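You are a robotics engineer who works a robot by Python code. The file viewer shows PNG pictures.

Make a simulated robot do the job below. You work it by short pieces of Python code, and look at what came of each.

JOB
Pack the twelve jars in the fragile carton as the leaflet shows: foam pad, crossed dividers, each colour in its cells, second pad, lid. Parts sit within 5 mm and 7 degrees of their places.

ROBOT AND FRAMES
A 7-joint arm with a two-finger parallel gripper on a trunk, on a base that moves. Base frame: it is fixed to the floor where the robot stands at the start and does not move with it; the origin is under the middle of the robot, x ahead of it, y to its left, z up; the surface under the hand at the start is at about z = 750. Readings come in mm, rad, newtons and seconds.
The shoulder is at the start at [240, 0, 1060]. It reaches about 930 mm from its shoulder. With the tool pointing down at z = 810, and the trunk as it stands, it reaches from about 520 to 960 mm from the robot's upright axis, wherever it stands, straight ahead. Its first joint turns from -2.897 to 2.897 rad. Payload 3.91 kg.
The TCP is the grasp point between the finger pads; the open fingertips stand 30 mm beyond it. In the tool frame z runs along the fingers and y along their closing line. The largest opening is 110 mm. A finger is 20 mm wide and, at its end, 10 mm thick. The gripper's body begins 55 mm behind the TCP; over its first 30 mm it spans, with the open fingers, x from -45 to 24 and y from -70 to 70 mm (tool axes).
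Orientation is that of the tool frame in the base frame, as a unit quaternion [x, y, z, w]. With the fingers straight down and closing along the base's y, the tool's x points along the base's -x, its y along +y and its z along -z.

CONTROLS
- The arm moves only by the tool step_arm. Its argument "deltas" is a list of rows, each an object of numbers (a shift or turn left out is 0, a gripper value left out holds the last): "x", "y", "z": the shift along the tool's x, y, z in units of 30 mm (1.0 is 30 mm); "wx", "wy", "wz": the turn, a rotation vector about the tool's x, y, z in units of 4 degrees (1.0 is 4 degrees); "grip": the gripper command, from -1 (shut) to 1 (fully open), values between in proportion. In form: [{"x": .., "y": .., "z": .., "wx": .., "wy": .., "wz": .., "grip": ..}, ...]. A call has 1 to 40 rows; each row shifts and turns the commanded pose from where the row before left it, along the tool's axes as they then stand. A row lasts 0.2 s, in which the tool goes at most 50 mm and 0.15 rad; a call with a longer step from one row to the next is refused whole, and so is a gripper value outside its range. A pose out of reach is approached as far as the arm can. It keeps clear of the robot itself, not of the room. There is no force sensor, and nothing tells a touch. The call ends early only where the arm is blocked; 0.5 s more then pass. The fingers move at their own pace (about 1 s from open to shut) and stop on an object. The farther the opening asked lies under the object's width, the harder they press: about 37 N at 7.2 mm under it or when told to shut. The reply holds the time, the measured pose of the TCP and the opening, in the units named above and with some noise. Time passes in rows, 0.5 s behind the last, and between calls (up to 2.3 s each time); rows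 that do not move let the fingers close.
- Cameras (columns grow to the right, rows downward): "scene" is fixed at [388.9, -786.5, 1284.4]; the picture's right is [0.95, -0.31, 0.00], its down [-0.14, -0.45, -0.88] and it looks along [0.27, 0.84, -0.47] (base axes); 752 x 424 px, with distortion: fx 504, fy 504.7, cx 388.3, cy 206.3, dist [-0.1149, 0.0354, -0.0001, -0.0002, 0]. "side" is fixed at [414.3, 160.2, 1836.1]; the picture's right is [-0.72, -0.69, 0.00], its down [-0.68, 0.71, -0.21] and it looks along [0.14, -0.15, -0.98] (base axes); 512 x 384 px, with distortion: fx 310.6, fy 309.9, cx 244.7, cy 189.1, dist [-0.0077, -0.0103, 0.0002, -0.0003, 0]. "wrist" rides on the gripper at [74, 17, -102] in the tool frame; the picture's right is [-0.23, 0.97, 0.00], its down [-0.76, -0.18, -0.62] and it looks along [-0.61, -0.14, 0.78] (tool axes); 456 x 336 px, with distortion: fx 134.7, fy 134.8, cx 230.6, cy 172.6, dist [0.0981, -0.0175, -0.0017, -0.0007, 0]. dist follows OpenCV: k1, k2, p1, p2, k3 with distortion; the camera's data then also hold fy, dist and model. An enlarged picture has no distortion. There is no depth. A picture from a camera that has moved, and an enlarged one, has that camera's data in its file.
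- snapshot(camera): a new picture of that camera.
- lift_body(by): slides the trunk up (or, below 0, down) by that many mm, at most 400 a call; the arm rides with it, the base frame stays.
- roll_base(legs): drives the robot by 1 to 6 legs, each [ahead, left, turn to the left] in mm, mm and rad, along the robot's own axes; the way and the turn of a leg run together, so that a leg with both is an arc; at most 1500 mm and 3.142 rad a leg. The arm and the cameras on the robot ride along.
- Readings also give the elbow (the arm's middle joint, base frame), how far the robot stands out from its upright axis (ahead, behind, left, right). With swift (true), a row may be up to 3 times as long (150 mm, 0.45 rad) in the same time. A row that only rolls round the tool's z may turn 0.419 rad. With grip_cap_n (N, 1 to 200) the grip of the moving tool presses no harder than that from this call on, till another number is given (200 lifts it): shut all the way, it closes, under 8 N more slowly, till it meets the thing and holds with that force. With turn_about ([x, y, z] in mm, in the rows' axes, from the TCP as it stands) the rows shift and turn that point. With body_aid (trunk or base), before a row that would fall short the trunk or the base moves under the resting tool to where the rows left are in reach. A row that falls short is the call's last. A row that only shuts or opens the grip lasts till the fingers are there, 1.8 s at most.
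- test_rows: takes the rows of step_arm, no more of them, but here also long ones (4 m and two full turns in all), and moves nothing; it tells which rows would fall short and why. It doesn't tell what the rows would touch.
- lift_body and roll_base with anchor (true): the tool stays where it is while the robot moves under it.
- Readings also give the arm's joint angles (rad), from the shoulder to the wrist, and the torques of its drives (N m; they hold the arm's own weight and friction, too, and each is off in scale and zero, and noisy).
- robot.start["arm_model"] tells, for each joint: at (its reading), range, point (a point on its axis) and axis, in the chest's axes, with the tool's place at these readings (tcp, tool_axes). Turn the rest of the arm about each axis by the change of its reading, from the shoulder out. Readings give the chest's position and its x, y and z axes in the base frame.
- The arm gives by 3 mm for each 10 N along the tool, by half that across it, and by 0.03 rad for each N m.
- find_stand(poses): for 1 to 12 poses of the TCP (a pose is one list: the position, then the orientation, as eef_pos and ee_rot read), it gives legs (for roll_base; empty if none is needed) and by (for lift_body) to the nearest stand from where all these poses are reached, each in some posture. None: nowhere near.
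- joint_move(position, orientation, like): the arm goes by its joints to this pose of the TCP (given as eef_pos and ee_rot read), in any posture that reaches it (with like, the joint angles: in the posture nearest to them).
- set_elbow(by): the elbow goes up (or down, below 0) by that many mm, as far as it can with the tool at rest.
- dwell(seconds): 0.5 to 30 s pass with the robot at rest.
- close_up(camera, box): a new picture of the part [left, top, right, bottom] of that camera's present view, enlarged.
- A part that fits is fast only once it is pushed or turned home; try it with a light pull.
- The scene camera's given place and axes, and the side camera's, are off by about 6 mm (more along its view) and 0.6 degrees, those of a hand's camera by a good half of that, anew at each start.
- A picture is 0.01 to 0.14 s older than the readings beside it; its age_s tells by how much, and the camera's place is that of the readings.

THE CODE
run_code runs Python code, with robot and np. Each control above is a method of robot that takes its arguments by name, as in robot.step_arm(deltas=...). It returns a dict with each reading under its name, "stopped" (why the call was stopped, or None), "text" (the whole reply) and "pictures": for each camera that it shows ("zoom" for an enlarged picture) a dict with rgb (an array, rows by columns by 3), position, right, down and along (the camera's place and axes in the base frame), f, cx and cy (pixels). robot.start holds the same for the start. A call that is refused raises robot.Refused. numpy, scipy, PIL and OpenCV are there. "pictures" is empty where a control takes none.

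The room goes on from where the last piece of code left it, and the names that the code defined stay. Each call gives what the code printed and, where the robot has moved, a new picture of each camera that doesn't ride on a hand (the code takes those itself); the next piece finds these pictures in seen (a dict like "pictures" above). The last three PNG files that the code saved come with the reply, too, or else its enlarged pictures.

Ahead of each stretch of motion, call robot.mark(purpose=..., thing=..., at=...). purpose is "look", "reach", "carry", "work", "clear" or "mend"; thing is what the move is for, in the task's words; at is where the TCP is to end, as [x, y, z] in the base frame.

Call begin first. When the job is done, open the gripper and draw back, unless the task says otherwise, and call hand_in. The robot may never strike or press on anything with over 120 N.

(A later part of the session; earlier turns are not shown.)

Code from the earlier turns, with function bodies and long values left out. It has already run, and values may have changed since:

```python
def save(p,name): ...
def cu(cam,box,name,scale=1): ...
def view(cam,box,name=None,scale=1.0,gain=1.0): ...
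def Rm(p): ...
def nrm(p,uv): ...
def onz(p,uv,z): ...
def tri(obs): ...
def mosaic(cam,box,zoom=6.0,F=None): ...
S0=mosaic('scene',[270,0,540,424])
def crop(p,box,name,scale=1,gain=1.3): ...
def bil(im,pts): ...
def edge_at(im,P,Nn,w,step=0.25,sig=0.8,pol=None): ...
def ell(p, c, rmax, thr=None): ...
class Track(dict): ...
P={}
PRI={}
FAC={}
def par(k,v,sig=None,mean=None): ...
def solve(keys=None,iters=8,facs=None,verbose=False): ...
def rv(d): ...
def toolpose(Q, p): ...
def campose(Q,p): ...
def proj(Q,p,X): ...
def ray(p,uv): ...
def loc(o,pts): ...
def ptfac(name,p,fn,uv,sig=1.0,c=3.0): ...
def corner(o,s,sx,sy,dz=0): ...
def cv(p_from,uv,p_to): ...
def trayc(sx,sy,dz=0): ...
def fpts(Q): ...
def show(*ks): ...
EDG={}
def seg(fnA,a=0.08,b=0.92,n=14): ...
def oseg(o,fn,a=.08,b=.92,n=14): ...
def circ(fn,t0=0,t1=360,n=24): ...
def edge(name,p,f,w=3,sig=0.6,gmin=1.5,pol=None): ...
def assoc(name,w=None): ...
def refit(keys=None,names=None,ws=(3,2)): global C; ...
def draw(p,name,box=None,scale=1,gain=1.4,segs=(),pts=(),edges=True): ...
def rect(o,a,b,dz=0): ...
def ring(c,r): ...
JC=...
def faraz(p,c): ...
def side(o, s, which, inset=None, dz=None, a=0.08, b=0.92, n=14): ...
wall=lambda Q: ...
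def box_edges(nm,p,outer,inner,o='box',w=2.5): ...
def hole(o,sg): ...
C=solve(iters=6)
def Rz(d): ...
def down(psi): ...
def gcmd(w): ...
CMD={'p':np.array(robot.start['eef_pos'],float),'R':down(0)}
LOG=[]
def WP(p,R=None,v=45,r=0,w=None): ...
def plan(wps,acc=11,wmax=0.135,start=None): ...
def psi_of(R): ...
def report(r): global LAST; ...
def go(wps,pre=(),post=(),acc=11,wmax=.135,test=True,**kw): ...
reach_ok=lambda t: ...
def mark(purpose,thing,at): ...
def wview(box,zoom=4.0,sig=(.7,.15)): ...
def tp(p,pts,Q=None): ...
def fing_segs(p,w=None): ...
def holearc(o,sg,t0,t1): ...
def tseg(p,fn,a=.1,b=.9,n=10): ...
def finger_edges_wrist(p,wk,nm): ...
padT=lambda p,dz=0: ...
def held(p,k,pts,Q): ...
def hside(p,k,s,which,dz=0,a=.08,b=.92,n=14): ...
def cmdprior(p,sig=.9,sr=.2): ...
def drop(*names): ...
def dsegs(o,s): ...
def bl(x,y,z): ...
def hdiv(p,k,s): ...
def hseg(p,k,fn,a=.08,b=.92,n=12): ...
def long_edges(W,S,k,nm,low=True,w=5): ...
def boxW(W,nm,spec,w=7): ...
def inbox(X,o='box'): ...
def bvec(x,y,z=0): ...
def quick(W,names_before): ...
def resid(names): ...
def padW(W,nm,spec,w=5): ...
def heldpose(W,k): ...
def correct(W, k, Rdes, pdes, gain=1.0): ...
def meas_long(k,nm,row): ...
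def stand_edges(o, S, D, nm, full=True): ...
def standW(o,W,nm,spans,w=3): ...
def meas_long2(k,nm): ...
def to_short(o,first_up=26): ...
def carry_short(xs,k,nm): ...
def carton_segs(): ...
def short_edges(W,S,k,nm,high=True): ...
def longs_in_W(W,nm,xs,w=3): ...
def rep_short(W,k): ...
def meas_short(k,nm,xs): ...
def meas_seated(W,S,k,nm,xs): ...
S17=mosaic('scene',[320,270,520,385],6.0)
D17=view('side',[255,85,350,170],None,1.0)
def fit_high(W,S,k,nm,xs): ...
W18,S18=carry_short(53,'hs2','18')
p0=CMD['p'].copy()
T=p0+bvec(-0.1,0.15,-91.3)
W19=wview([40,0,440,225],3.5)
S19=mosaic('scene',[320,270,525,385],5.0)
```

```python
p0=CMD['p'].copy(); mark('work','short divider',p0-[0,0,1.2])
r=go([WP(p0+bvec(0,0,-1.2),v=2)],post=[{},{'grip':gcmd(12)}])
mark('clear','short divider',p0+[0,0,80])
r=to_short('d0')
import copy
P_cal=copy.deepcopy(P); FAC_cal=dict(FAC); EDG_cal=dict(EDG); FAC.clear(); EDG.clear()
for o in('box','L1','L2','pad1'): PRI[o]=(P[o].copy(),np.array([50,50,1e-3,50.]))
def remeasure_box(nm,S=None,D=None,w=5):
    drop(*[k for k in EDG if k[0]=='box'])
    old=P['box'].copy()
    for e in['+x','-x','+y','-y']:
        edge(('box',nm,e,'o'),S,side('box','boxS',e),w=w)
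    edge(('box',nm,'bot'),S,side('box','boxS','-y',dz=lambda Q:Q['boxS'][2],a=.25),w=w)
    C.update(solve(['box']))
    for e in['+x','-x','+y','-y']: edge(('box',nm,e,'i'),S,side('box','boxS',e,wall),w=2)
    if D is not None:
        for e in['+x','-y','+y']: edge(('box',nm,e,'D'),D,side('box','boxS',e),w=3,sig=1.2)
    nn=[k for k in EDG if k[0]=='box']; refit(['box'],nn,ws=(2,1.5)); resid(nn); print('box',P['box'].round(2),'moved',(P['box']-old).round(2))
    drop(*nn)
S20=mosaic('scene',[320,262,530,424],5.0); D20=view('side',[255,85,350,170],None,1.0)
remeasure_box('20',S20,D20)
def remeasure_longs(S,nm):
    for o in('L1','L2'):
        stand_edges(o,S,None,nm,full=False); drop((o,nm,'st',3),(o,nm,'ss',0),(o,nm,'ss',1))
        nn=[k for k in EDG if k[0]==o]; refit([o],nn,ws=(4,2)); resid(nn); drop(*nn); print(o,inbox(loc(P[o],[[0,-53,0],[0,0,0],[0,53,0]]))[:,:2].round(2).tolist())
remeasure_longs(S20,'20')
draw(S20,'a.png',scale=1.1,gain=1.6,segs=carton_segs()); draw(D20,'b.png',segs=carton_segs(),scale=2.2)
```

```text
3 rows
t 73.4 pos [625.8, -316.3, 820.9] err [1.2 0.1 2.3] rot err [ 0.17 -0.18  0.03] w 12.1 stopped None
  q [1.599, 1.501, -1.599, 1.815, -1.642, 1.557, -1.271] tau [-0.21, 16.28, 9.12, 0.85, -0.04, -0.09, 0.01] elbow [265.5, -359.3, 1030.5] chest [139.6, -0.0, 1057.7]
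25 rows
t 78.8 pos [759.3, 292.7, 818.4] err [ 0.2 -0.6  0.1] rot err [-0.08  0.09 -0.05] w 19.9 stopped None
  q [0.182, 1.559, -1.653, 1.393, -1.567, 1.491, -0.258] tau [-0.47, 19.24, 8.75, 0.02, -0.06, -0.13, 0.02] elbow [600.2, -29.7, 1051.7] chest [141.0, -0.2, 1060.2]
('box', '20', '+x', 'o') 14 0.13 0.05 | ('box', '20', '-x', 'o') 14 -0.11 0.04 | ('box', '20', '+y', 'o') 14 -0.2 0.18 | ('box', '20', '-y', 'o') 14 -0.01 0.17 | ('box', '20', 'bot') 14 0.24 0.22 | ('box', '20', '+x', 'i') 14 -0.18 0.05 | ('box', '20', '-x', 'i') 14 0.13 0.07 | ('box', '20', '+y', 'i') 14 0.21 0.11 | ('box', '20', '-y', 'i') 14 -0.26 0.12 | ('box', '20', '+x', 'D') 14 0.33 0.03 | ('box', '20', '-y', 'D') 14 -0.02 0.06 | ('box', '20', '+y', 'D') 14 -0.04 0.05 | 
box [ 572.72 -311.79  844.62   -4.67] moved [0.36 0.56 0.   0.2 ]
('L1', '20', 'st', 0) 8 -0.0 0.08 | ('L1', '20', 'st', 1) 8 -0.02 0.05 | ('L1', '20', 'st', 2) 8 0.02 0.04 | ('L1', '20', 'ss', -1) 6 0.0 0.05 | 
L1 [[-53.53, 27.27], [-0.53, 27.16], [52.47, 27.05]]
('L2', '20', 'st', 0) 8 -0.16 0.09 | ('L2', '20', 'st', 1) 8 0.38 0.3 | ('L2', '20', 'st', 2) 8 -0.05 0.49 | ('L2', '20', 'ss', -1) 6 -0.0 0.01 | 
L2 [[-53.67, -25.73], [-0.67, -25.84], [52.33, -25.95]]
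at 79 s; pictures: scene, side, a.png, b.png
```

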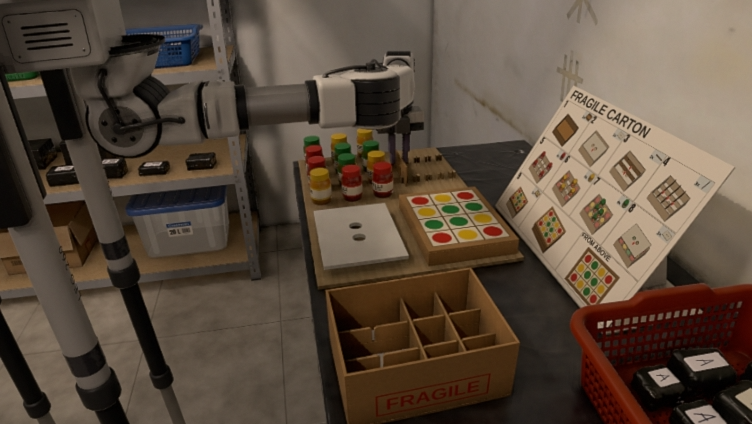

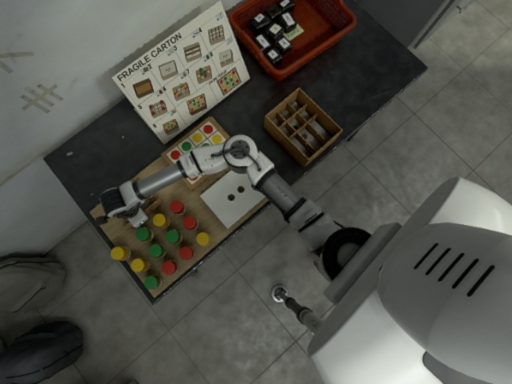

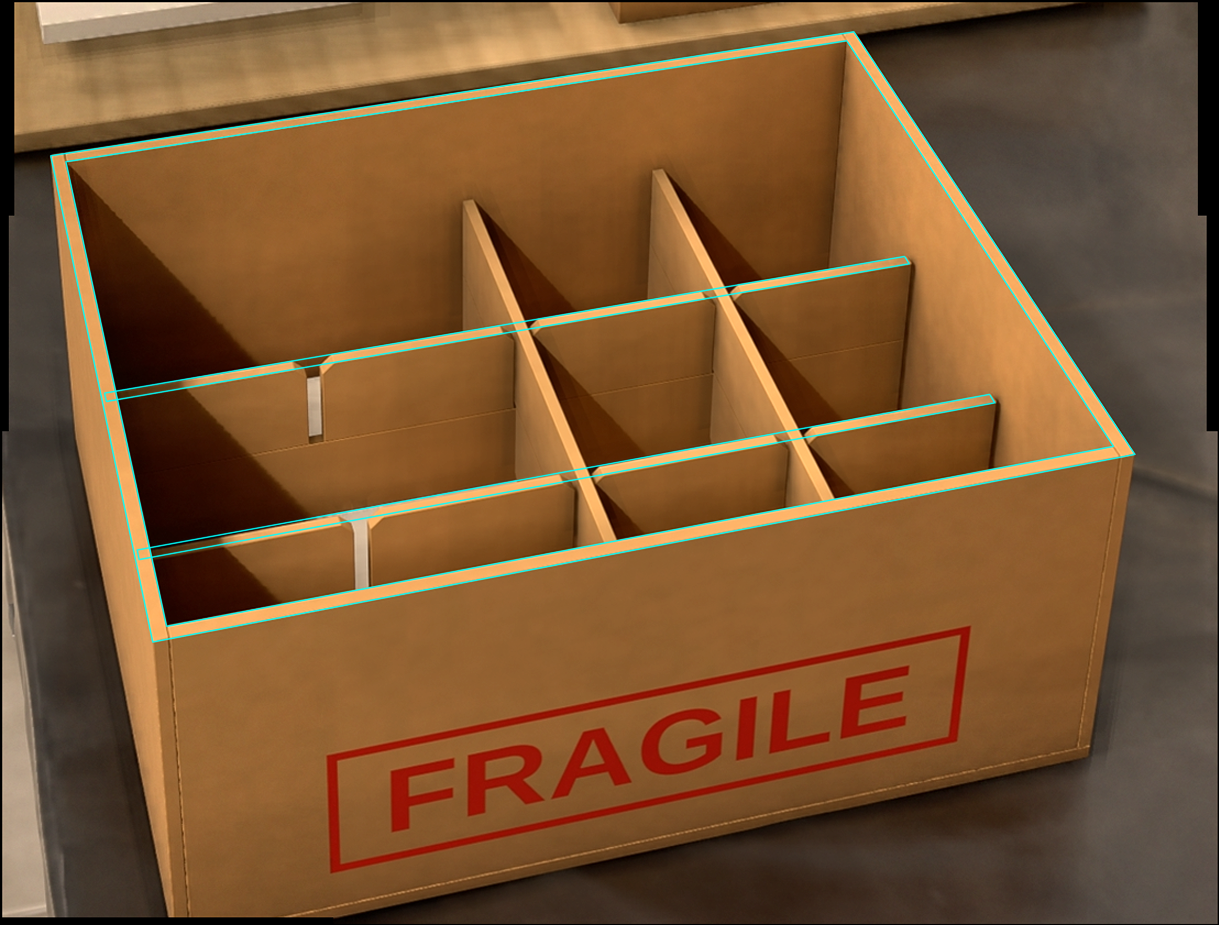

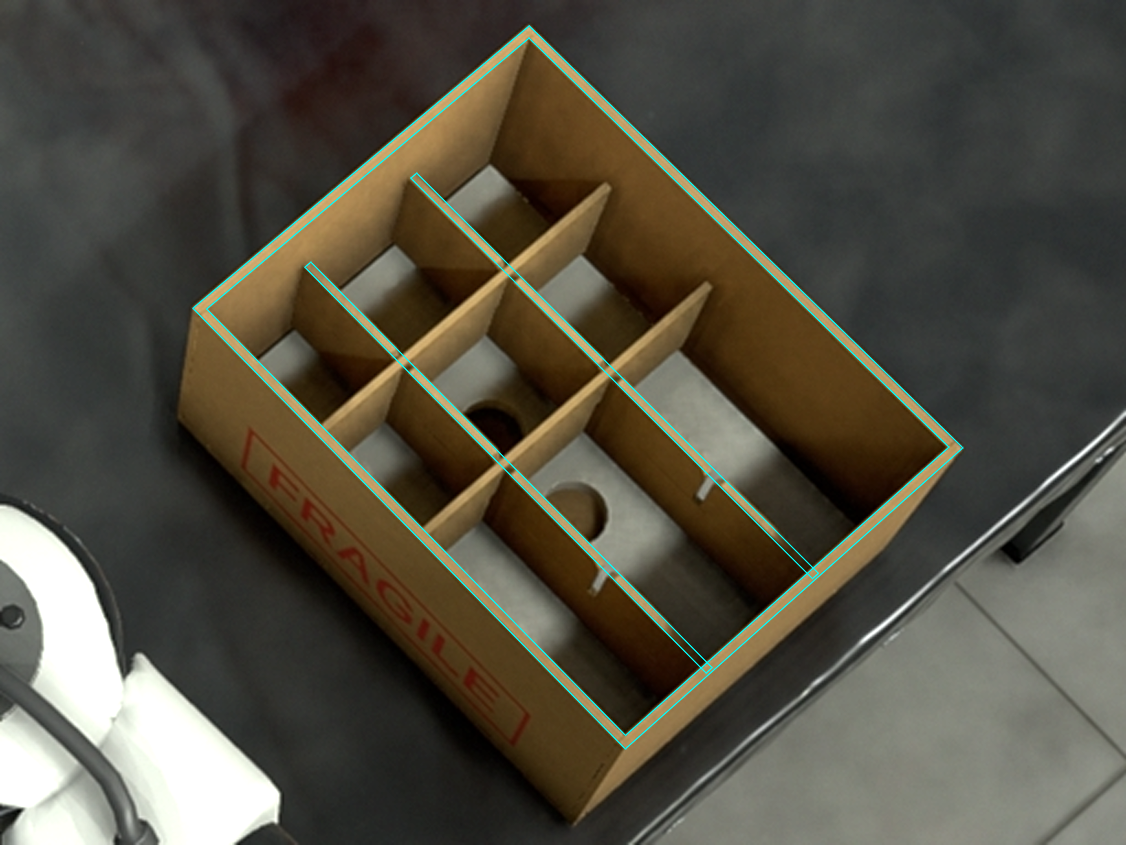

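```python
W21,S21=carry_short(-53.6,'hs3','21'); fit_high(W21,S21,'hs3','21',-53.6)
draw(W21,'a.png',scale=1.0); draw(S21,'b.png',scale=1.1,gain=1.6)
```

```text
1 rows
t 80.0 pos [758.7, 293.0, 821.1] err [-0.4 -0.3  2.8] rot err [-0.09 -0.08 -0.05] w 1.6 stopped None
  q [0.182, 1.56, -1.651, 1.393, -1.567, 1.492, -0.258] tau [-0.14, 19.36, 8.7, 0.15, -0.05, -0.08, 0.0] elbow [601.0, -30.3, 1052.0] chest [141.0, -0.2, 1060.2]
23 rows
t 84.9 pos [518.5, -308.3, 914.5] err [-0.3 -1.1  3.4] rot err [-0.08  0.08 -0.11] w 1.8 stopped None
  q [1.885, 1.632, -1.442, 2.098, -1.454, 1.653, -1.265] tau [-0.55, 13.77, 8.44, -0.35, 0.02, -0.09, 0.04] elbow [161.8, -352.1, 1084.9] chest [140.6, 0.1, 1060.3]
('hs3', '21', 'wa', -1) 14 0.14 0.09 | ('hs3', '21', 'wa', 1) 14 -0.28 0.18 | ('hs3', '21', 'wend') 4 -0.09 0.04 | ('hs3', '21', 'st') 12 0.03 0.35 | ('hs3', '21', 'sv') 12 -0.04 0.38 | ('hs3', '21', 'sb') 12 -0.03 0.2 | ('hs3', '21', 'se') 4 0.03 0.02 | ('hs3', '21', 'sf') 12 -0.1 0.63 | ('box', '21', '+y', 'o') 14 0.07 0.29 | ('box', '21', '-x', 'o') 14 0.09 0.57 | ('box', '21', '+x', 'o') 14 0.02 0.53 | ('box', '21', '-y', 'o') 14 -0.04 0.04 | ('box', '21', '+y', 'i') 14 0.02 0.13 | ('box', '21', '-x', 'i') 13 -0.15 0.08 | ('box', '21', '+x', 'i') 14 -0.09 0.14 | ('box', '21', '-y', 'i') 14 -0.05 0.05 | 
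held [ 0.57 -0.1  10.15 -0.22  0.4   0.04]
[[-52.61  77.38 903.47]
 [-53.39 -77.22 903.19]
 [-52.53  77.47 853.47]
 [-53.3  -77.13 853.19]]
L1 [[-53.53, 27.27], [-0.53, 27.16], [52.47, 27.05]]
L2 [[-53.67, -25.73], [-0.67, -25.84], [52.33, -25.95]]
track err [ 1.16 -0.74  2.36] [-0.28  0.15 -0.24]
at 85 s; pictures: scene, side, a.png, b.png
```

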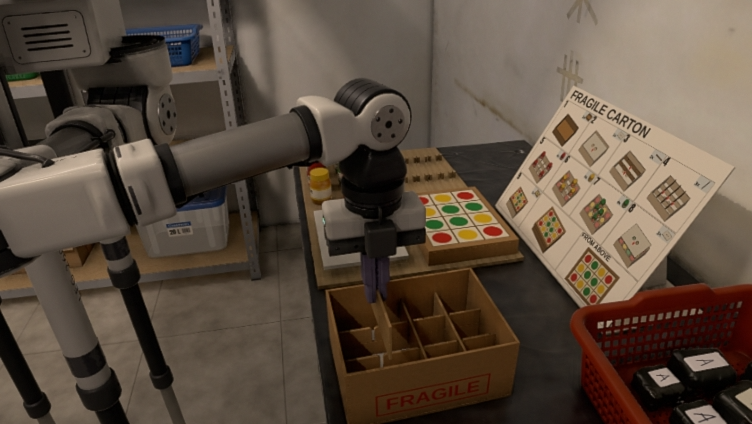

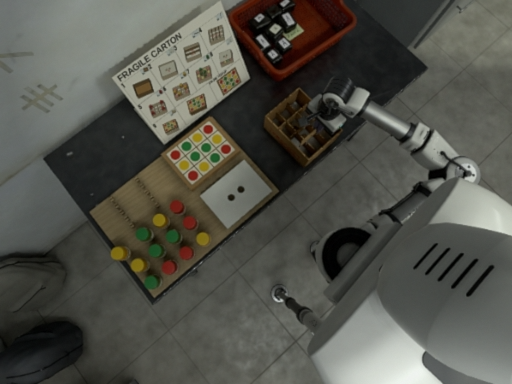

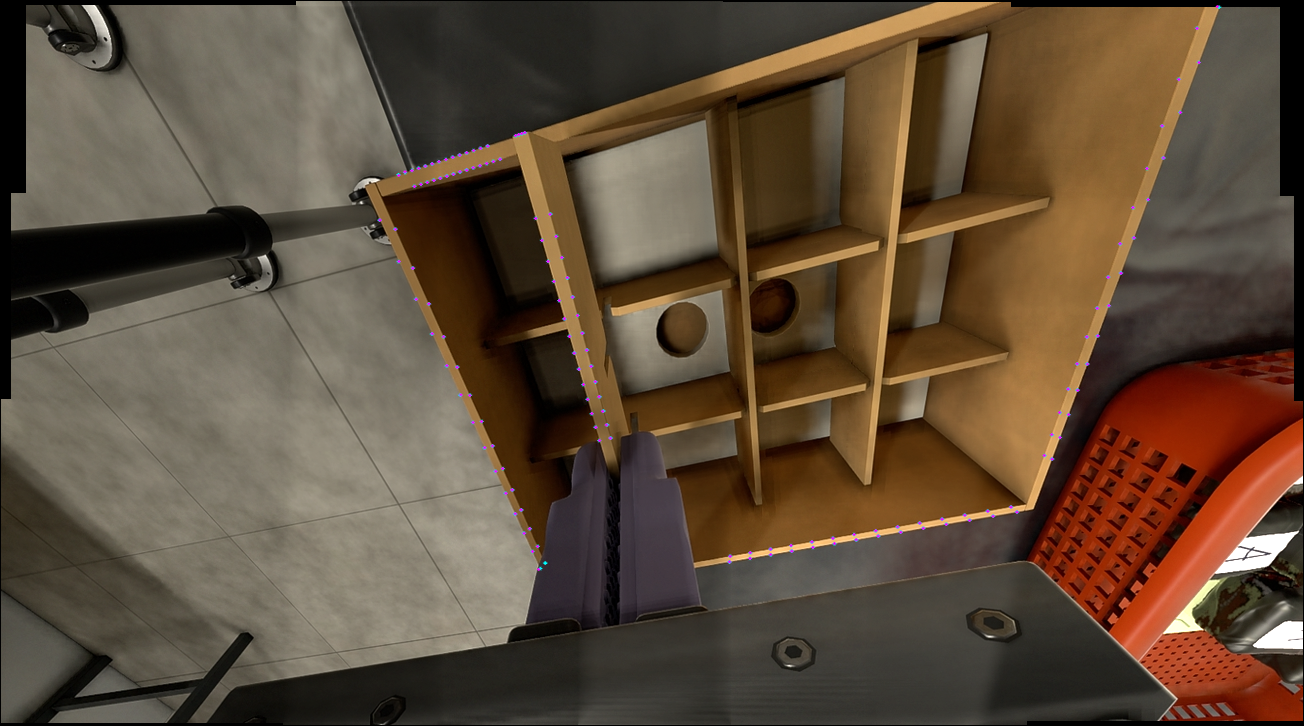

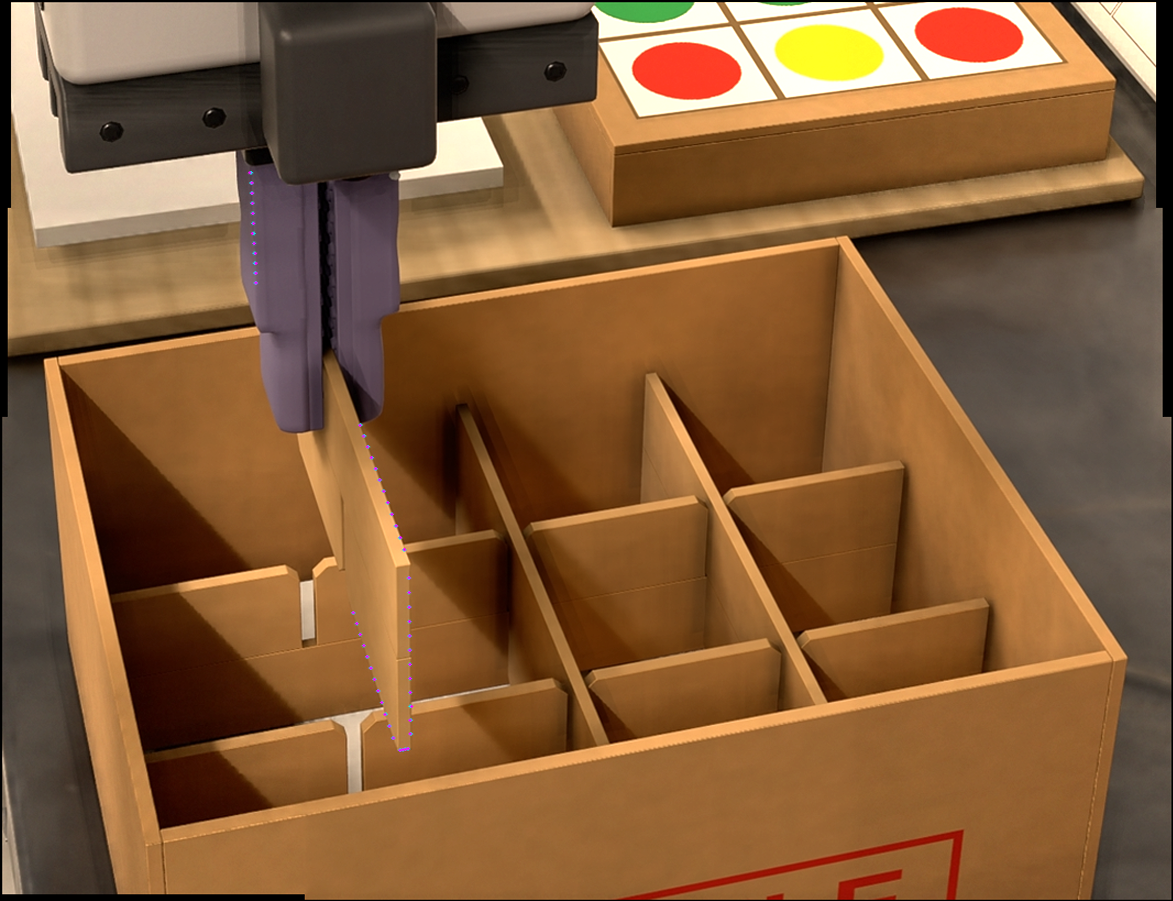

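```python
p0=CMD['p'].copy(); T=p0+bvec(-0.25,-0.1,-92.6)
mark('work','short divider',T)
r=go([WP(p0+bvec(0,0,-12),v=8),WP(p0+bvec(-0.25,-0.1,-36),rv([0,0,0.12])@CMD['R'],v=13),WP(T,v=8)],post=[{}])
W22=wview([40,0,440,225],3.5); cmdprior(W22); S22=mosaic('scene',[320,270,525,385],5.0)
print(inbox(held(W22,'hs3',[[77.3,0,0],[-77.3,0,0]],P)))
draw(W22,'a.png',scale=1.0); draw(S22,'b.png',scale=1.2,gain=1.6)
```

```text
13 rows
t 87.6 pos [517.7, -306.6, 822.9] err [-0.9  0.7  4.4] rot err [-0.08 -0.08 -0.23] w 1.8 stopped None
  q [1.892, 1.529, -1.635, 2.112, -1.642, 1.538, -1.265] tau [0.27, 13.11, 6.93, 0.89, -0.11, -0.06, 0.03] elbow [161.9, -352.0, 1041.5] chest [140.4, 0.2, 1060.5]
[[-54.5904  78.4116 812.7671]
 [-55.2676 -76.1869 812.6705]]
at 88 s; pictures: scene, side, a.png, b.png
```

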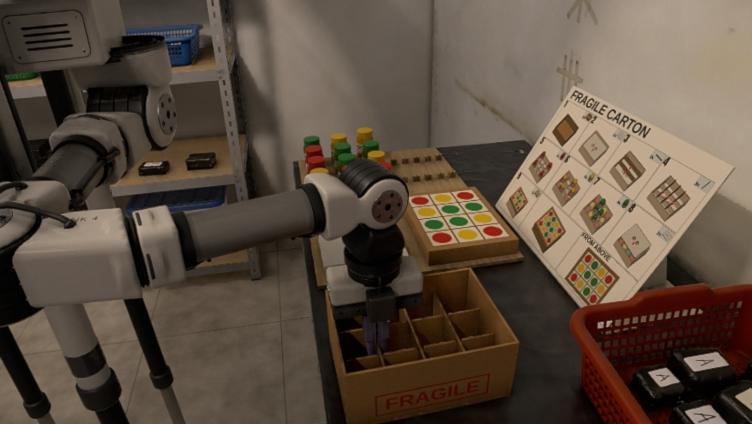

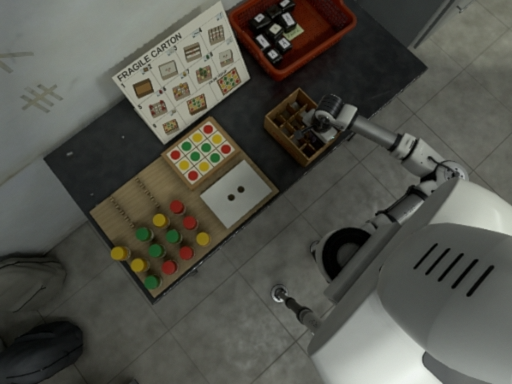

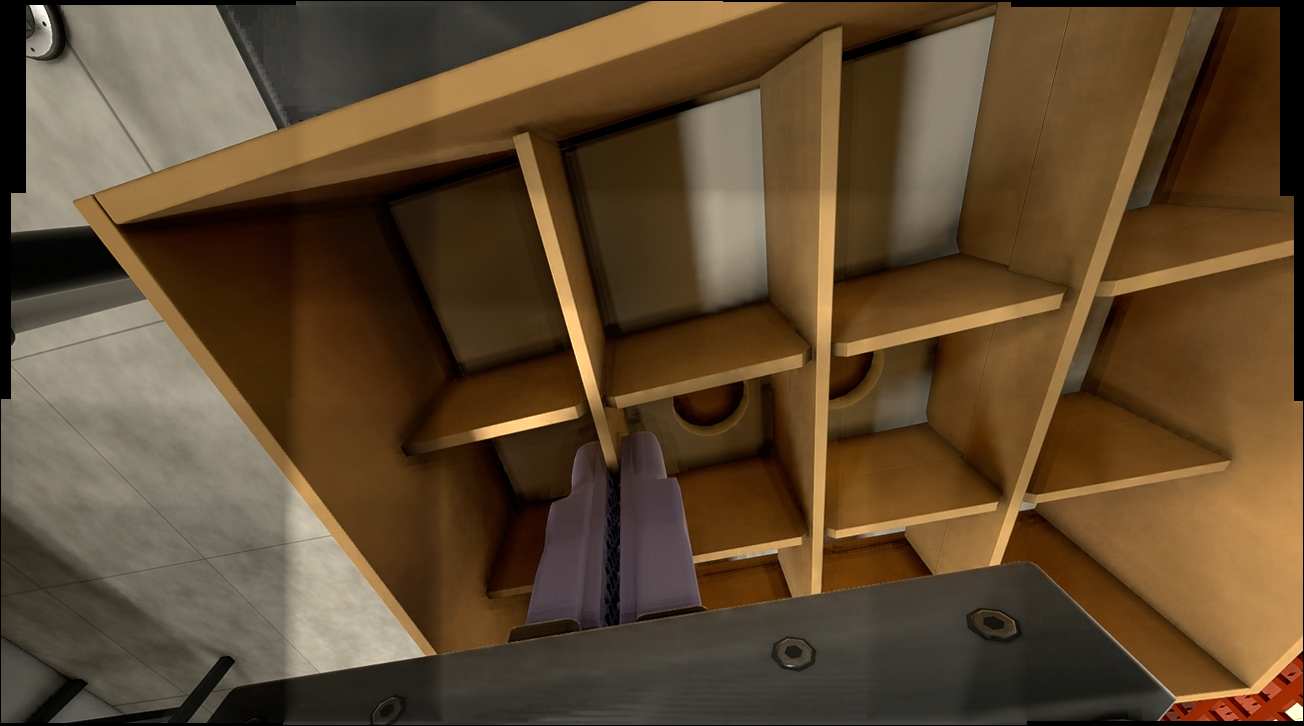

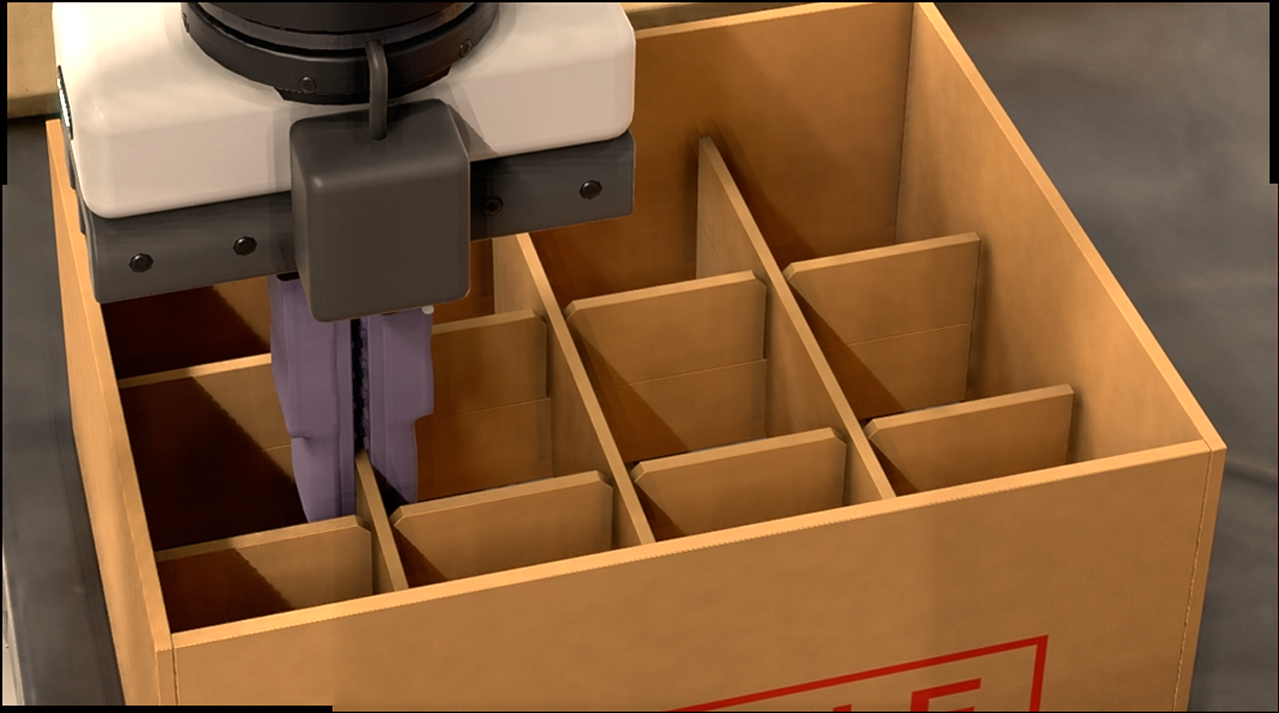

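```python
mark('clear','short divider',CMD['p']+[0,0,80])
r=go([],post=[{'grip':gcmd(14)}])
par('jb',[22.0,15.0],[2,3])
def sil(p,n,r,z0,z1,s):
    def fn(Q):
        o=campose(Q,p)[1]; c=Q[n]; d=c-o[:2]; D=np.linalg.norm(d); d/=D; nn=np.array([-d[1],d[0]]); R_=r(Q)
        q=c+s*nn*R_*np.sqrt(1-(R_/D)**2)-d*R_*R_/D
        return np.array([[*q,z0],[*q,z1]])
    return seg(fn,0,1,8)
for n in('j00','j10','j20'):
    for s in(-1,1): edge((n,'sil',s),S0,sil(S0,n,lambda Q:Q['jb'][0],778,790,s),w=5)
    a=faraz(S0,P[n])+180; edge((n,'capb'),S0,circ(lambda Q,n=n:(np.r_[Q[n],Q['jarS'][0]-Q['jb'][1]],20),a-50,a+50,10),w=7)
nn=[k for k in EDG if k[0][0]=='j']; refit(['jb'],nn,ws=(5,3)); resid(nn); print(P['jb'],P['jarS'],P['tray'])
draw(S0,'a.png',[250,980,800,1280],2.4,gain=1.6); drop(*nn)
print([ (round(l[1]['t'],1),(np.array(l[1]['eef_pos'])-l[0]['p']).round(1).tolist()) for l in LOG[-14:]])
```

```text
1 rows
t 88.5 pos [518.0, -307.9, 821.5] err [-0.6 -0.6  3. ] rot err [-0.17 -0.16  0.25] w 14.3 stopped None
  q [1.894, 1.527, -1.639, 2.112, -1.644, 1.534, -1.274] tau [-0.25, 14.36, 8.46, 0.95, -0.01, -0.01, -0.05] elbow [158.8, -354.2, 1041.2] chest [140.5, 0.1, 1060.3]
('j00', 'sil', -1) 8 0.07 0.11 | ('j00', 'sil', 1) 8 2.78 1.52 | ('j00', 'capb') 10 -0.04 0.42 | ('j10', 'sil', -1) 8 0.43 0.1 | ('j10', 'sil', 1) 8 2.86 1.25 | ('j10', 'capb') 10 0.04 0.49 | ('j20', 'sil', -1) 8 0.58 0.04 | ('j20', 'sil', 1) 8 2.02 1.28 | ('j20', 'capb') 10 0.3 0.46 | 
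[23.3322 13.7091] [830.2633  20.0466] [477.7752 -95.4005 758.2814  -5.8432]
[(53.6, [1.6, 1.5, 1.4]), (55.0, [0.2, 0.5, -0.8]), (56.8, [1.3, 0.5, 1.4]), (57.9, [-0.1, 1.0, -0.8]), (63.3, [0.7, 0.0, 2.5]), (64.7, [0.8, 0.0, 2.4]), (69.6, [1.0, -0.3, 2.0]), (72.3, [-0.0, 0.2, 4.2]), (73.4, [1.2, 0.1, 2.3]), (78.8, [0.2, -0.6, 0.1]), (80.0, [-0.4, -0.3, 2.8]), (84.9, [-0.3, -1.1, 3.4]), (87.6, [-0.9, 0.7, 4.4]), (88.5, [-0.6, -0.6, 3.0])]
at 89 s; pictures: scene, side, a.png
```

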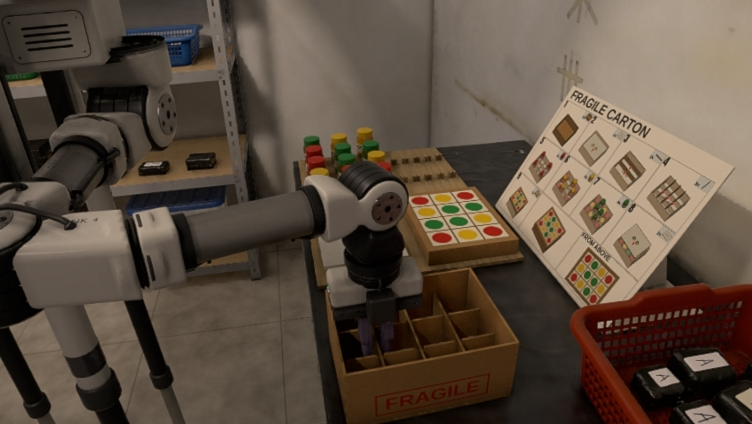

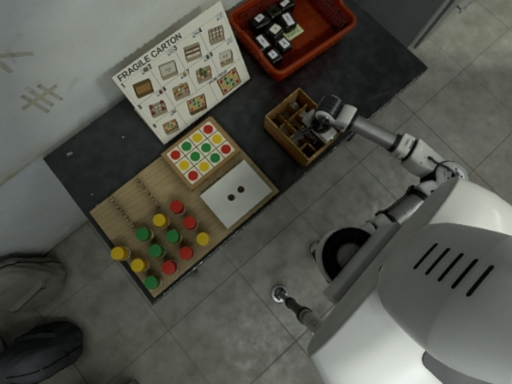

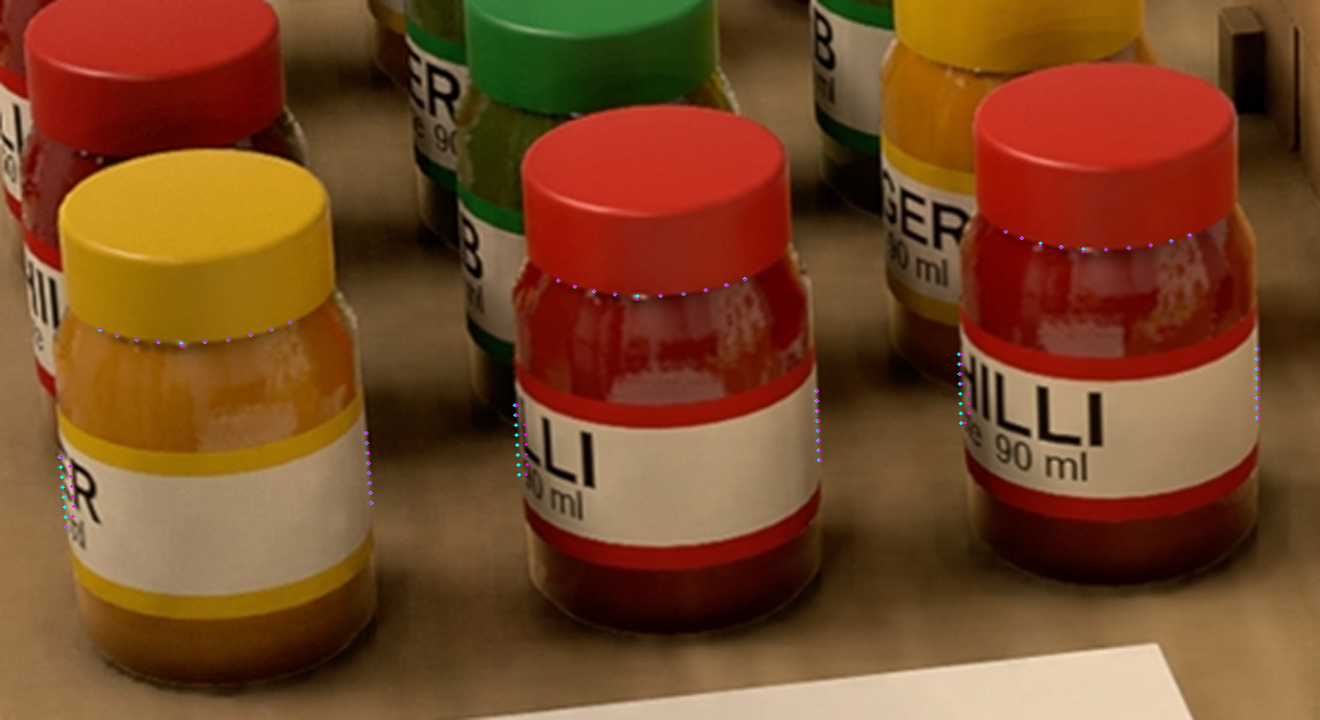

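```python
CMD['p']=CMD['p']+[0,0,2.5]   # the readings have stood 2.5 mm above my sum of rows since t=63
GRID=np.array([-1.1,0.7])
def cell(c,r,g=None):
    g=GRID if g is None else g
    xs=[-105.1]+[x+g[0]+d for x in(-53,0,53) for d in(-1.5,1.5)]+[105.1]; ys=[-78.6]+[y+g[1]+d for y in(-26.5,26.5) for d in(-1.5,1.5)]+[78.6]
    return np.array([(xs[2*c]+xs[2*c+1])/2,(ys[2*r]+ys[2*r+1])/2])
def clear(J,psi,s,nb,w=43.5,t=10):
    a=np.radians(psi); xt=np.array([-np.cos(a),-np.sin(a)]); yt=np.array([-np.sin(a),np.cos(a)]); T=J-s*xt; m=[]
    for sg in(-1,1):
        Cn=np.array([T+sg*u*yt+v*xt for u in(w/2,w/2+t) for v in(-10,10)]); m+=[105.1-np.abs(Cn[:,0]).max(),78.6-np.abs(Cn[:,1]).max()]
        for N in nb:
            u=(N-T)@yt*sg; v=(N-T)@xt; m.append(np.hypot(max(w/2-u,0,u-w/2-t),max(abs(v)-10,0))-20)
    return min(m)
def best(c,r,nb,J=None):
    J=cell(c,r) if J is None else J
    o=max(((min(clear(J,ps,s,nb),6)-0.12*abs(s)-0.002*abs(ps+90),ps,s) for ps in range(-178,-8,1) for s in np.arange(-8,8.1,1))); return o[1],o[2],round(clear(J,o[1],o[2],nb),1)
ORDER=[('R',(3,2)),('R',(3,0)),('R',(0,0)),('R',(0,2)),('Y',(3,1)),('Y',(0,1)),('Y',(2,2)),('Y',(1,0)),('G',(1,2)),('G',(2,0)),('G',(2,1)),('G',(1,1))]
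nb=[]
for col,(c,r_) in ORDER:
    print(col,c,r_,cell(c,r_),best(c,r_,nb)); nb.append(cell(c,r_))
```

```text
R 3 2 [79.25 53.65] (-134, np.float64(8.0), np.float64(1.5))
R 3 0 [ 79.25 -52.95] (-45, np.float64(-8.0), np.float64(1.8))
R 0 0 [-80.35 -52.95] (-136, np.float64(-8.0), np.float64(1.3))
R 0 2 [-80.35  53.65] (-45, np.float64(8.0), np.float64(0.9))
Y 3 1 [79.25  0.7 ] (-149, np.float64(1.0), np.float64(1.8))
Y 0 1 [-80.35   0.7 ] (-29, np.float64(1.0), np.float64(1.3))
Y 2 2 [25.4  53.65] (-117, np.float64(6.0), np.float64(6.1))
Y 1 0 [-27.6  -52.95] (-120, np.float64(-6.0), np.float64(6.3))
G 1 2 [-27.6   53.65] (-90, np.float64(0.0), np.float64(1.0))
G 2 0 [ 25.4  -52.95] (-120, np.float64(-1.0), np.float64(1.8))
G 2 1 [25.4  0.7] (-50, np.float64(0.0), np.float64(6.4))
G 1 1 [-27.6   0.7] (-48, np.float64(0.0), np.float64(6.4))
at 89 s; pictures: none, as the robot has not moved
```

```python
ZG=830.3+30-9.5
def go_jar(k,psi,s,out=(0,0),rise=34):
    p0=CMD['p'].copy(); J=P['j%d%d'%k]; R=down(psi+P['box'][3]); G=np.r_[J,ZG]-s*R[:,0]-[0.2,0.3,0]
    o=bvec(*out); mark('reach',{'R':'red','Y':'yellow','G':'green'}[JC[k]]+' jar',G)
    top=max(p0[2]+rise+30,912)
    return go([WP(p0+o+[0,0,rise*.45],CMD['R'],v=9),WP(p0+o+[0,0,rise],CMD['R'],v=20),WP([*(p0+o)[:2],top],r=28,w=53),WP([*G[:2],912],r=36),WP(G+[0,0,20],R,v=25),WP(G,v=12)])
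def obox(R,c,h): return ('b',np.array(R),np.array(c,float),np.array(h,float))
def ocyl(c,r,z0,z1): return ('c',np.array(c[:2],float),r,z0,z1)
PLACED={}
def occluders(W=None,jar=None,w=None):
    B=Rz(P['box'][3]); O=[]
    for sx,sy,h in[(1,0,[1.7,82,47.3]),(-1,0,[1.7,82,47.3]),(0,1,[108.5,1.7,47.3]),(0,-1,[108.5,1.7,47.3])]: O.append(obox(B,bl(sx*106.8,sy*80.3,797.3),h))
    for xy in PLACED.values(): c=bl(*xy,0); O+=[ocyl(c,23.5,761,817),ocyl(c,21,817,833.5)]
    if W is not None:
        R,t=toolpose(P,W); w=(w or W['w'])/2
        O.append(obox(R,t+R@[-10,0,-125],[35,74,71.5]))
        for sg in(-1,1): O+=[obox(R,t+R@[0,sg*(w+5),15],[11.5,6.5,16]),obox(R,t+R@[0,sg*(w+8),-25],[12,9.5,33]),obox(R,t+R@[0,sg*(w+8),-50],[14,11,7])]
        if jar is not None: c=held(W,jar,[0,0,0],P)[0]; O+=[ocyl(c,24.5,c[2]-73,c[2]-13),ocyl(c,21,c[2]-14,c[2]+.5)]
    return O
def visible(p,X,O,skip=3.0):
    o=campose(P,p)[1]; X=np.asarray(X,float); d=o-X; L=np.linalg.norm(d,axis=1); d=d/L[:,None]
    s=np.arange(skip,200,1.0); Y=X[:,None]+d[:,None]*s[None,:,None]; live=s[None]<(L[:,None]-12); hit=np.zeros(len(X),bool)
    for q in O:
        if q[0]=='b': m=(np.abs((Y-q[2])@q[1])<q[3]).all(2)
        else: m=(np.linalg.norm(Y[...,:2]-q[1],axis=2)<q[2])&(Y[...,2]>q[3])&(Y[...,2]<q[4])
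        hit|=(m&live).any(1)
    R,o=campose(P,p); U=proj(P,p,X); h,w=p['rgb'].shape[:2]
    ok=~hit&((X-o)@R[:,2]>15)&(U[:,0]>8)&(U[:,1]>8)&(U[:,0]<w-8)&(U[:,1]<h-8)
    Ui=np.clip(U,[8,8],[w-9,h-9]).astype(int)
    for dx,dy in((-7,-7),(7,7),(-7,7),(7,-7)): ok&=p['rgb'][Ui[:,1]+dy,Ui[:,0]+dx].sum(1)>0
    return ok
def vedge(name,p,f,O,w=4,sig=.7,skip=3.0,gmin=1.5):
    X=f(P); n=len(X)//2; ok=visible(p,X[:n],O,skip); ok&=np.r_[True,ok[:-1]]&np.r_[ok[1:],True]
    if ok.sum()>=3: m=np.r_[ok,ok]; edge(name,p,lambda Q:f(Q)[m],w=w,sig=sig,gmin=gmin); return [name]
    return []
def hcirc(W,k,r,z,t0,t1,n=16):
    t=np.radians(np.linspace(t0,t1,n)); t=np.r_[t,t+.01]; U=np.c_[r*np.cos(t),r*np.sin(t),z+0*t]
    return lambda Q:held(W,k,U,Q)
def fit_inhand(W,k,s):
    par(k,[s,0,20.5,0,0,0],[2,.5,1.5,.05,.05,.01]); O=occluders(W); nn=vedge((k,'far'),W,hcirc(W,k,20,0,110,250,24),O,w=8,sig=.8,skip=1)
    nn+=vedge((k,'near'),W,hcirc(W,k,20,13.7,-45,45,14),O,w=8,sig=1.5,skip=1)
    refit([k],nn,ws=(8,4,3)); resid(nn); print('in hand',P[k][:3].round(2)); return nn
def grasp_jar(k,s):
    mark('reach',{'R':'red','Y':'yellow','G':'green'}[JC[k]]+' jar',CMD['p'])
    r=go([],post=[{'grip':-1}],grip_cap_n=20); assert 36<r['gripper_width']<41.5,r['gripper_width']
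    W=wview([170,95,290,195],4.5); h='h%d%d'%k; nn=fit_inhand(W,h,s); draw(W,'a.png',scale=1.6); drop(*nn); return h,W
mark('clear','short divider',CMD['p']+[0,0,80])
r=go_jar((2,0),-134,8)
W=wview([120,60,340,215],3.0); draw(W,'a.png',scale=1.6,segs=[ring([*P['j%d%d'%k],830.3],20) for k in[(2,0),(2,1),(1,0)]])
S23=mosaic('scene',[320,262,530,424],5.0); D23=view('side',[255,85,350,170],None,1.0); remeasure_box('23',S23,D23)
```

```text
21 rows
t 93.2 pos [680.8, 189.5, 851.3] err [ 0.2 -1.1  0.5] rot err [-0.07 -0.15 -0.01] w 53.2 stopped None
  q [0.525, 1.717, -1.686, 1.887, -1.468, 1.419, 0.625] tau [-0.47, 15.48, 8.78, -0.97, -0.14, -0.14, -0.03] elbow [564.8, -148.1, 1107.5] chest [140.7, -1.5, 1057.5]
('box', '23', '+x', 'o') 14 0.11 0.04 | ('box', '23', '-x', 'o') 14 -0.11 0.04 | ('box', '23', '+y', 'o') 14 -0.2 0.18 | ('box', '23', '-y', 'o') 14 -0.05 0.17 | ('box', '23', 'bot') 14 0.23 0.22 | ('box', '23', '+x', 'i') 14 -0.16 0.04 | ('box', '23', '-x', 'i') 14 0.1 0.07 | ('box', '23', '+y', 'i') 14 0.3 0.11 | ('box', '23', '-y', 'i') 14 -0.23 0.16 | ('box', '23', '+x', 'D') 14 0.67 0.43 | ('box', '23', '-y', 'D') 14 -0.0 0.07 | ('box', '23', '+y', 'D') 10 -0.66 0.98 | 
box [ 572.23 -311.5   844.62   -4.73] moved [-0.49  0.29 -0.   -0.07]
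at 93 s; pictures: scene, side, a.png
```

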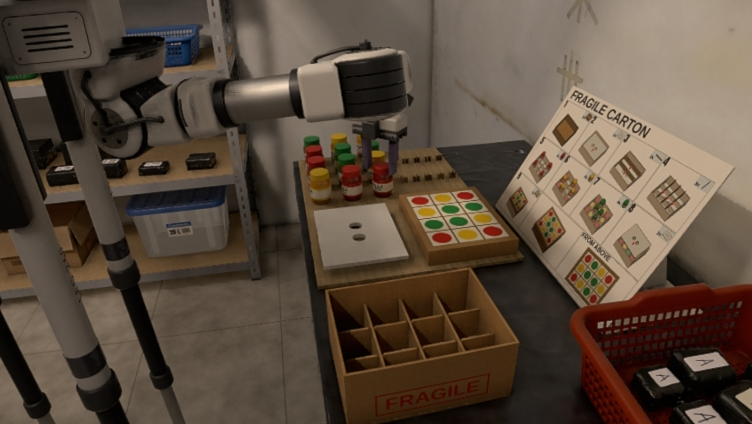

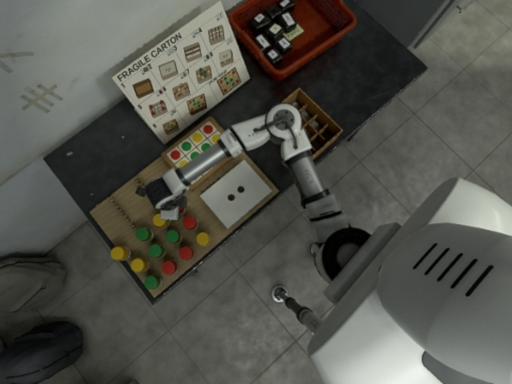

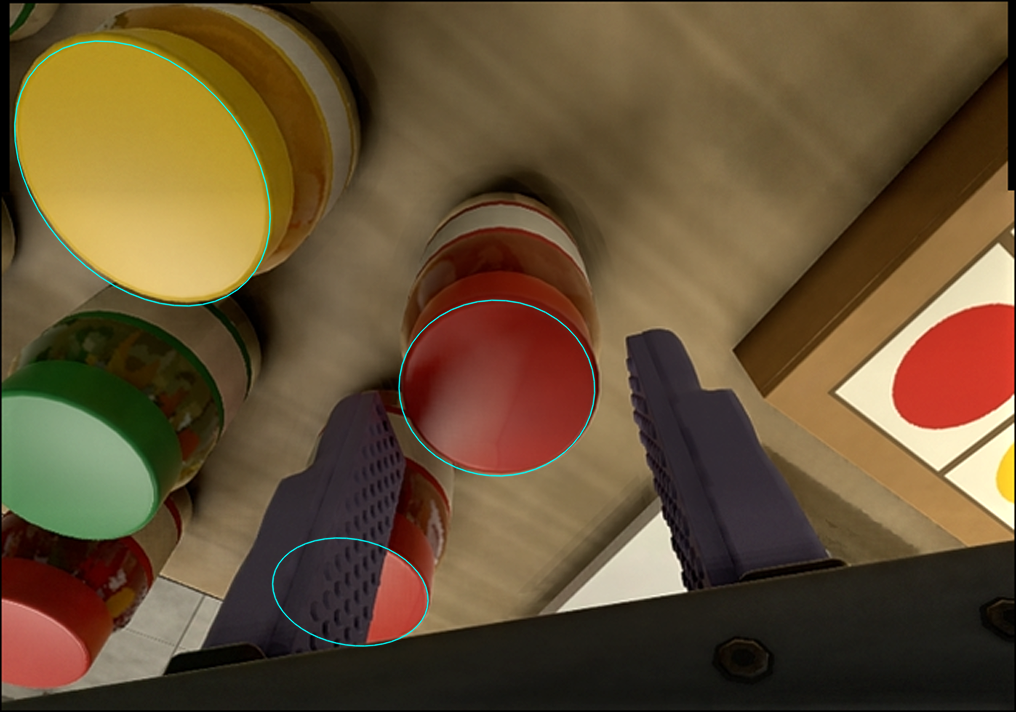

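```python
h,W=grasp_jar((2,0),8)
S=view('scene',[340,140,430,200],'b.png',1.4,1.8)
# grid from the scene picture
par('grid',[-1.1,0.7,0],[1.5,1.5,.3])
def gpt(Q,pts):
    g=Q['grid']; b=Q['box']; X=loc([g[0],g[1],0,g[2]],pts); return loc([b[0],b[1],811.4,b[3]],X)
def grid_edges(p,nm,O,w=3):
    o=inbox(campose(P,p)[1])[0]; nn=[]
    for y in(-26.5,26.5):
        sg=1 if y>o[1] else -1
        for j,(a,b) in enumerate([(-100,-60),(-46,-7),(7,46),(60,100)]): nn+=vedge(('grid',nm,'l',y,j),p,seg(lambda Q,a=a,b=b,y=y,sg=sg:gpt(Q,[[a,y+sg*1.47,0],[b,y+sg*1.47,0]]),0,1,10),O,w=w,gmin=3)
    for x in(-53,0,53):
        sg=1 if x>o[0] else -1
        for j,(a,b) in enumerate([(-75,-31),(-22,22),(31,75)]): nn+=vedge(('grid',nm,'s',x,j),p,seg(lambda Q,a=a,b=b,x=x,sg=sg:gpt(Q,[[x+sg*1.47,a,0],[x+sg*1.47,b,0]]),0,1,10),O,w=w,gmin=3)
    return nn
def meas_grid(S,nm):
    global GRID
    PRI['grid']=(P['grid'].copy(),np.array([1,1,.2])); nn=grid_edges(S,nm,occluders())
    if nn: refit(['grid'],nn,ws=(3,2))
    GRID=P['grid'][:2].copy(); print('grid',P['grid'].round(2),len(nn)); return nn
nn=meas_grid(S23,'23'); resid(nn); draw(S23,'c.png',scale=1.1,gain=1.6); drop(*nn)
```

```text
1 rows
t 94.5 pos [680.2, 191.6, 850.3] err [-0.4  1.  -0.5] rot err [-0.07 -0.15 -0.01] w 39.7 stopped None
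  q [0.525, 1.719, -1.684, 1.887, -1.466, 1.419, 0.625] tau [0.0, 14.54, 8.05, -0.72, 0.0, -0.11, -0.06] elbow [564.8, -148.1, 1107.5] chest [140.6, -1.6, 1057.6]
('h20', 'far') 20 0.2 0.75 | ('h20', 'near') 14 -0.07 0.29 | 
in hand [ 8.29  0.06 20.21]
grid [-0.78  0.84  0.08] 17
('grid', '23', 'l', -26.5, 0) 10 0.25 0.1 | ('grid', '23', 'l', -26.5, 1) 10 -0.21 0.58 | ('grid', '23', 'l', -26.5, 2) 10 -0.05 0.62 | ('grid', '23', 'l', -26.5, 3) 10 0.22 0.62 | ('grid', '23', 'l', 26.5, 0) 10 -0.05 0.1 | ('grid', '23', 'l', 26.5, 1) 10 -0.1 0.05 | ('grid', '23', 'l', 26.5, 2) 10 -0.13 0.06 | ('grid', '23', 'l', 26.5, 3) 10 -0.19 0.08 | ('grid', '23', 's', -53, 0) 3 0.09 0.03 | ('grid', '23', 's', -53, 1) 10 0.03 0.04 | ('grid', '23', 's', -53, 2) 10 -0.04 0.09 | ('grid', '23', 's', 0, 0) 3 -0.68 0.01 | ('grid', '23', 's', 0, 1) 10 -0.61 0.06 | ('grid', '23', 's', 0, 2) 10 -0.41 0.06 | ('grid', '23', 's', 53, 0) 3 0.38 0.07 | ('grid', '23', 's', 53, 1) 10 0.53 0.09 | ('grid', '23', 's', 53, 2) 10 0.77 0.08 |
at 95 s; pictures: scene, side, a.png, b.png, c.png
```

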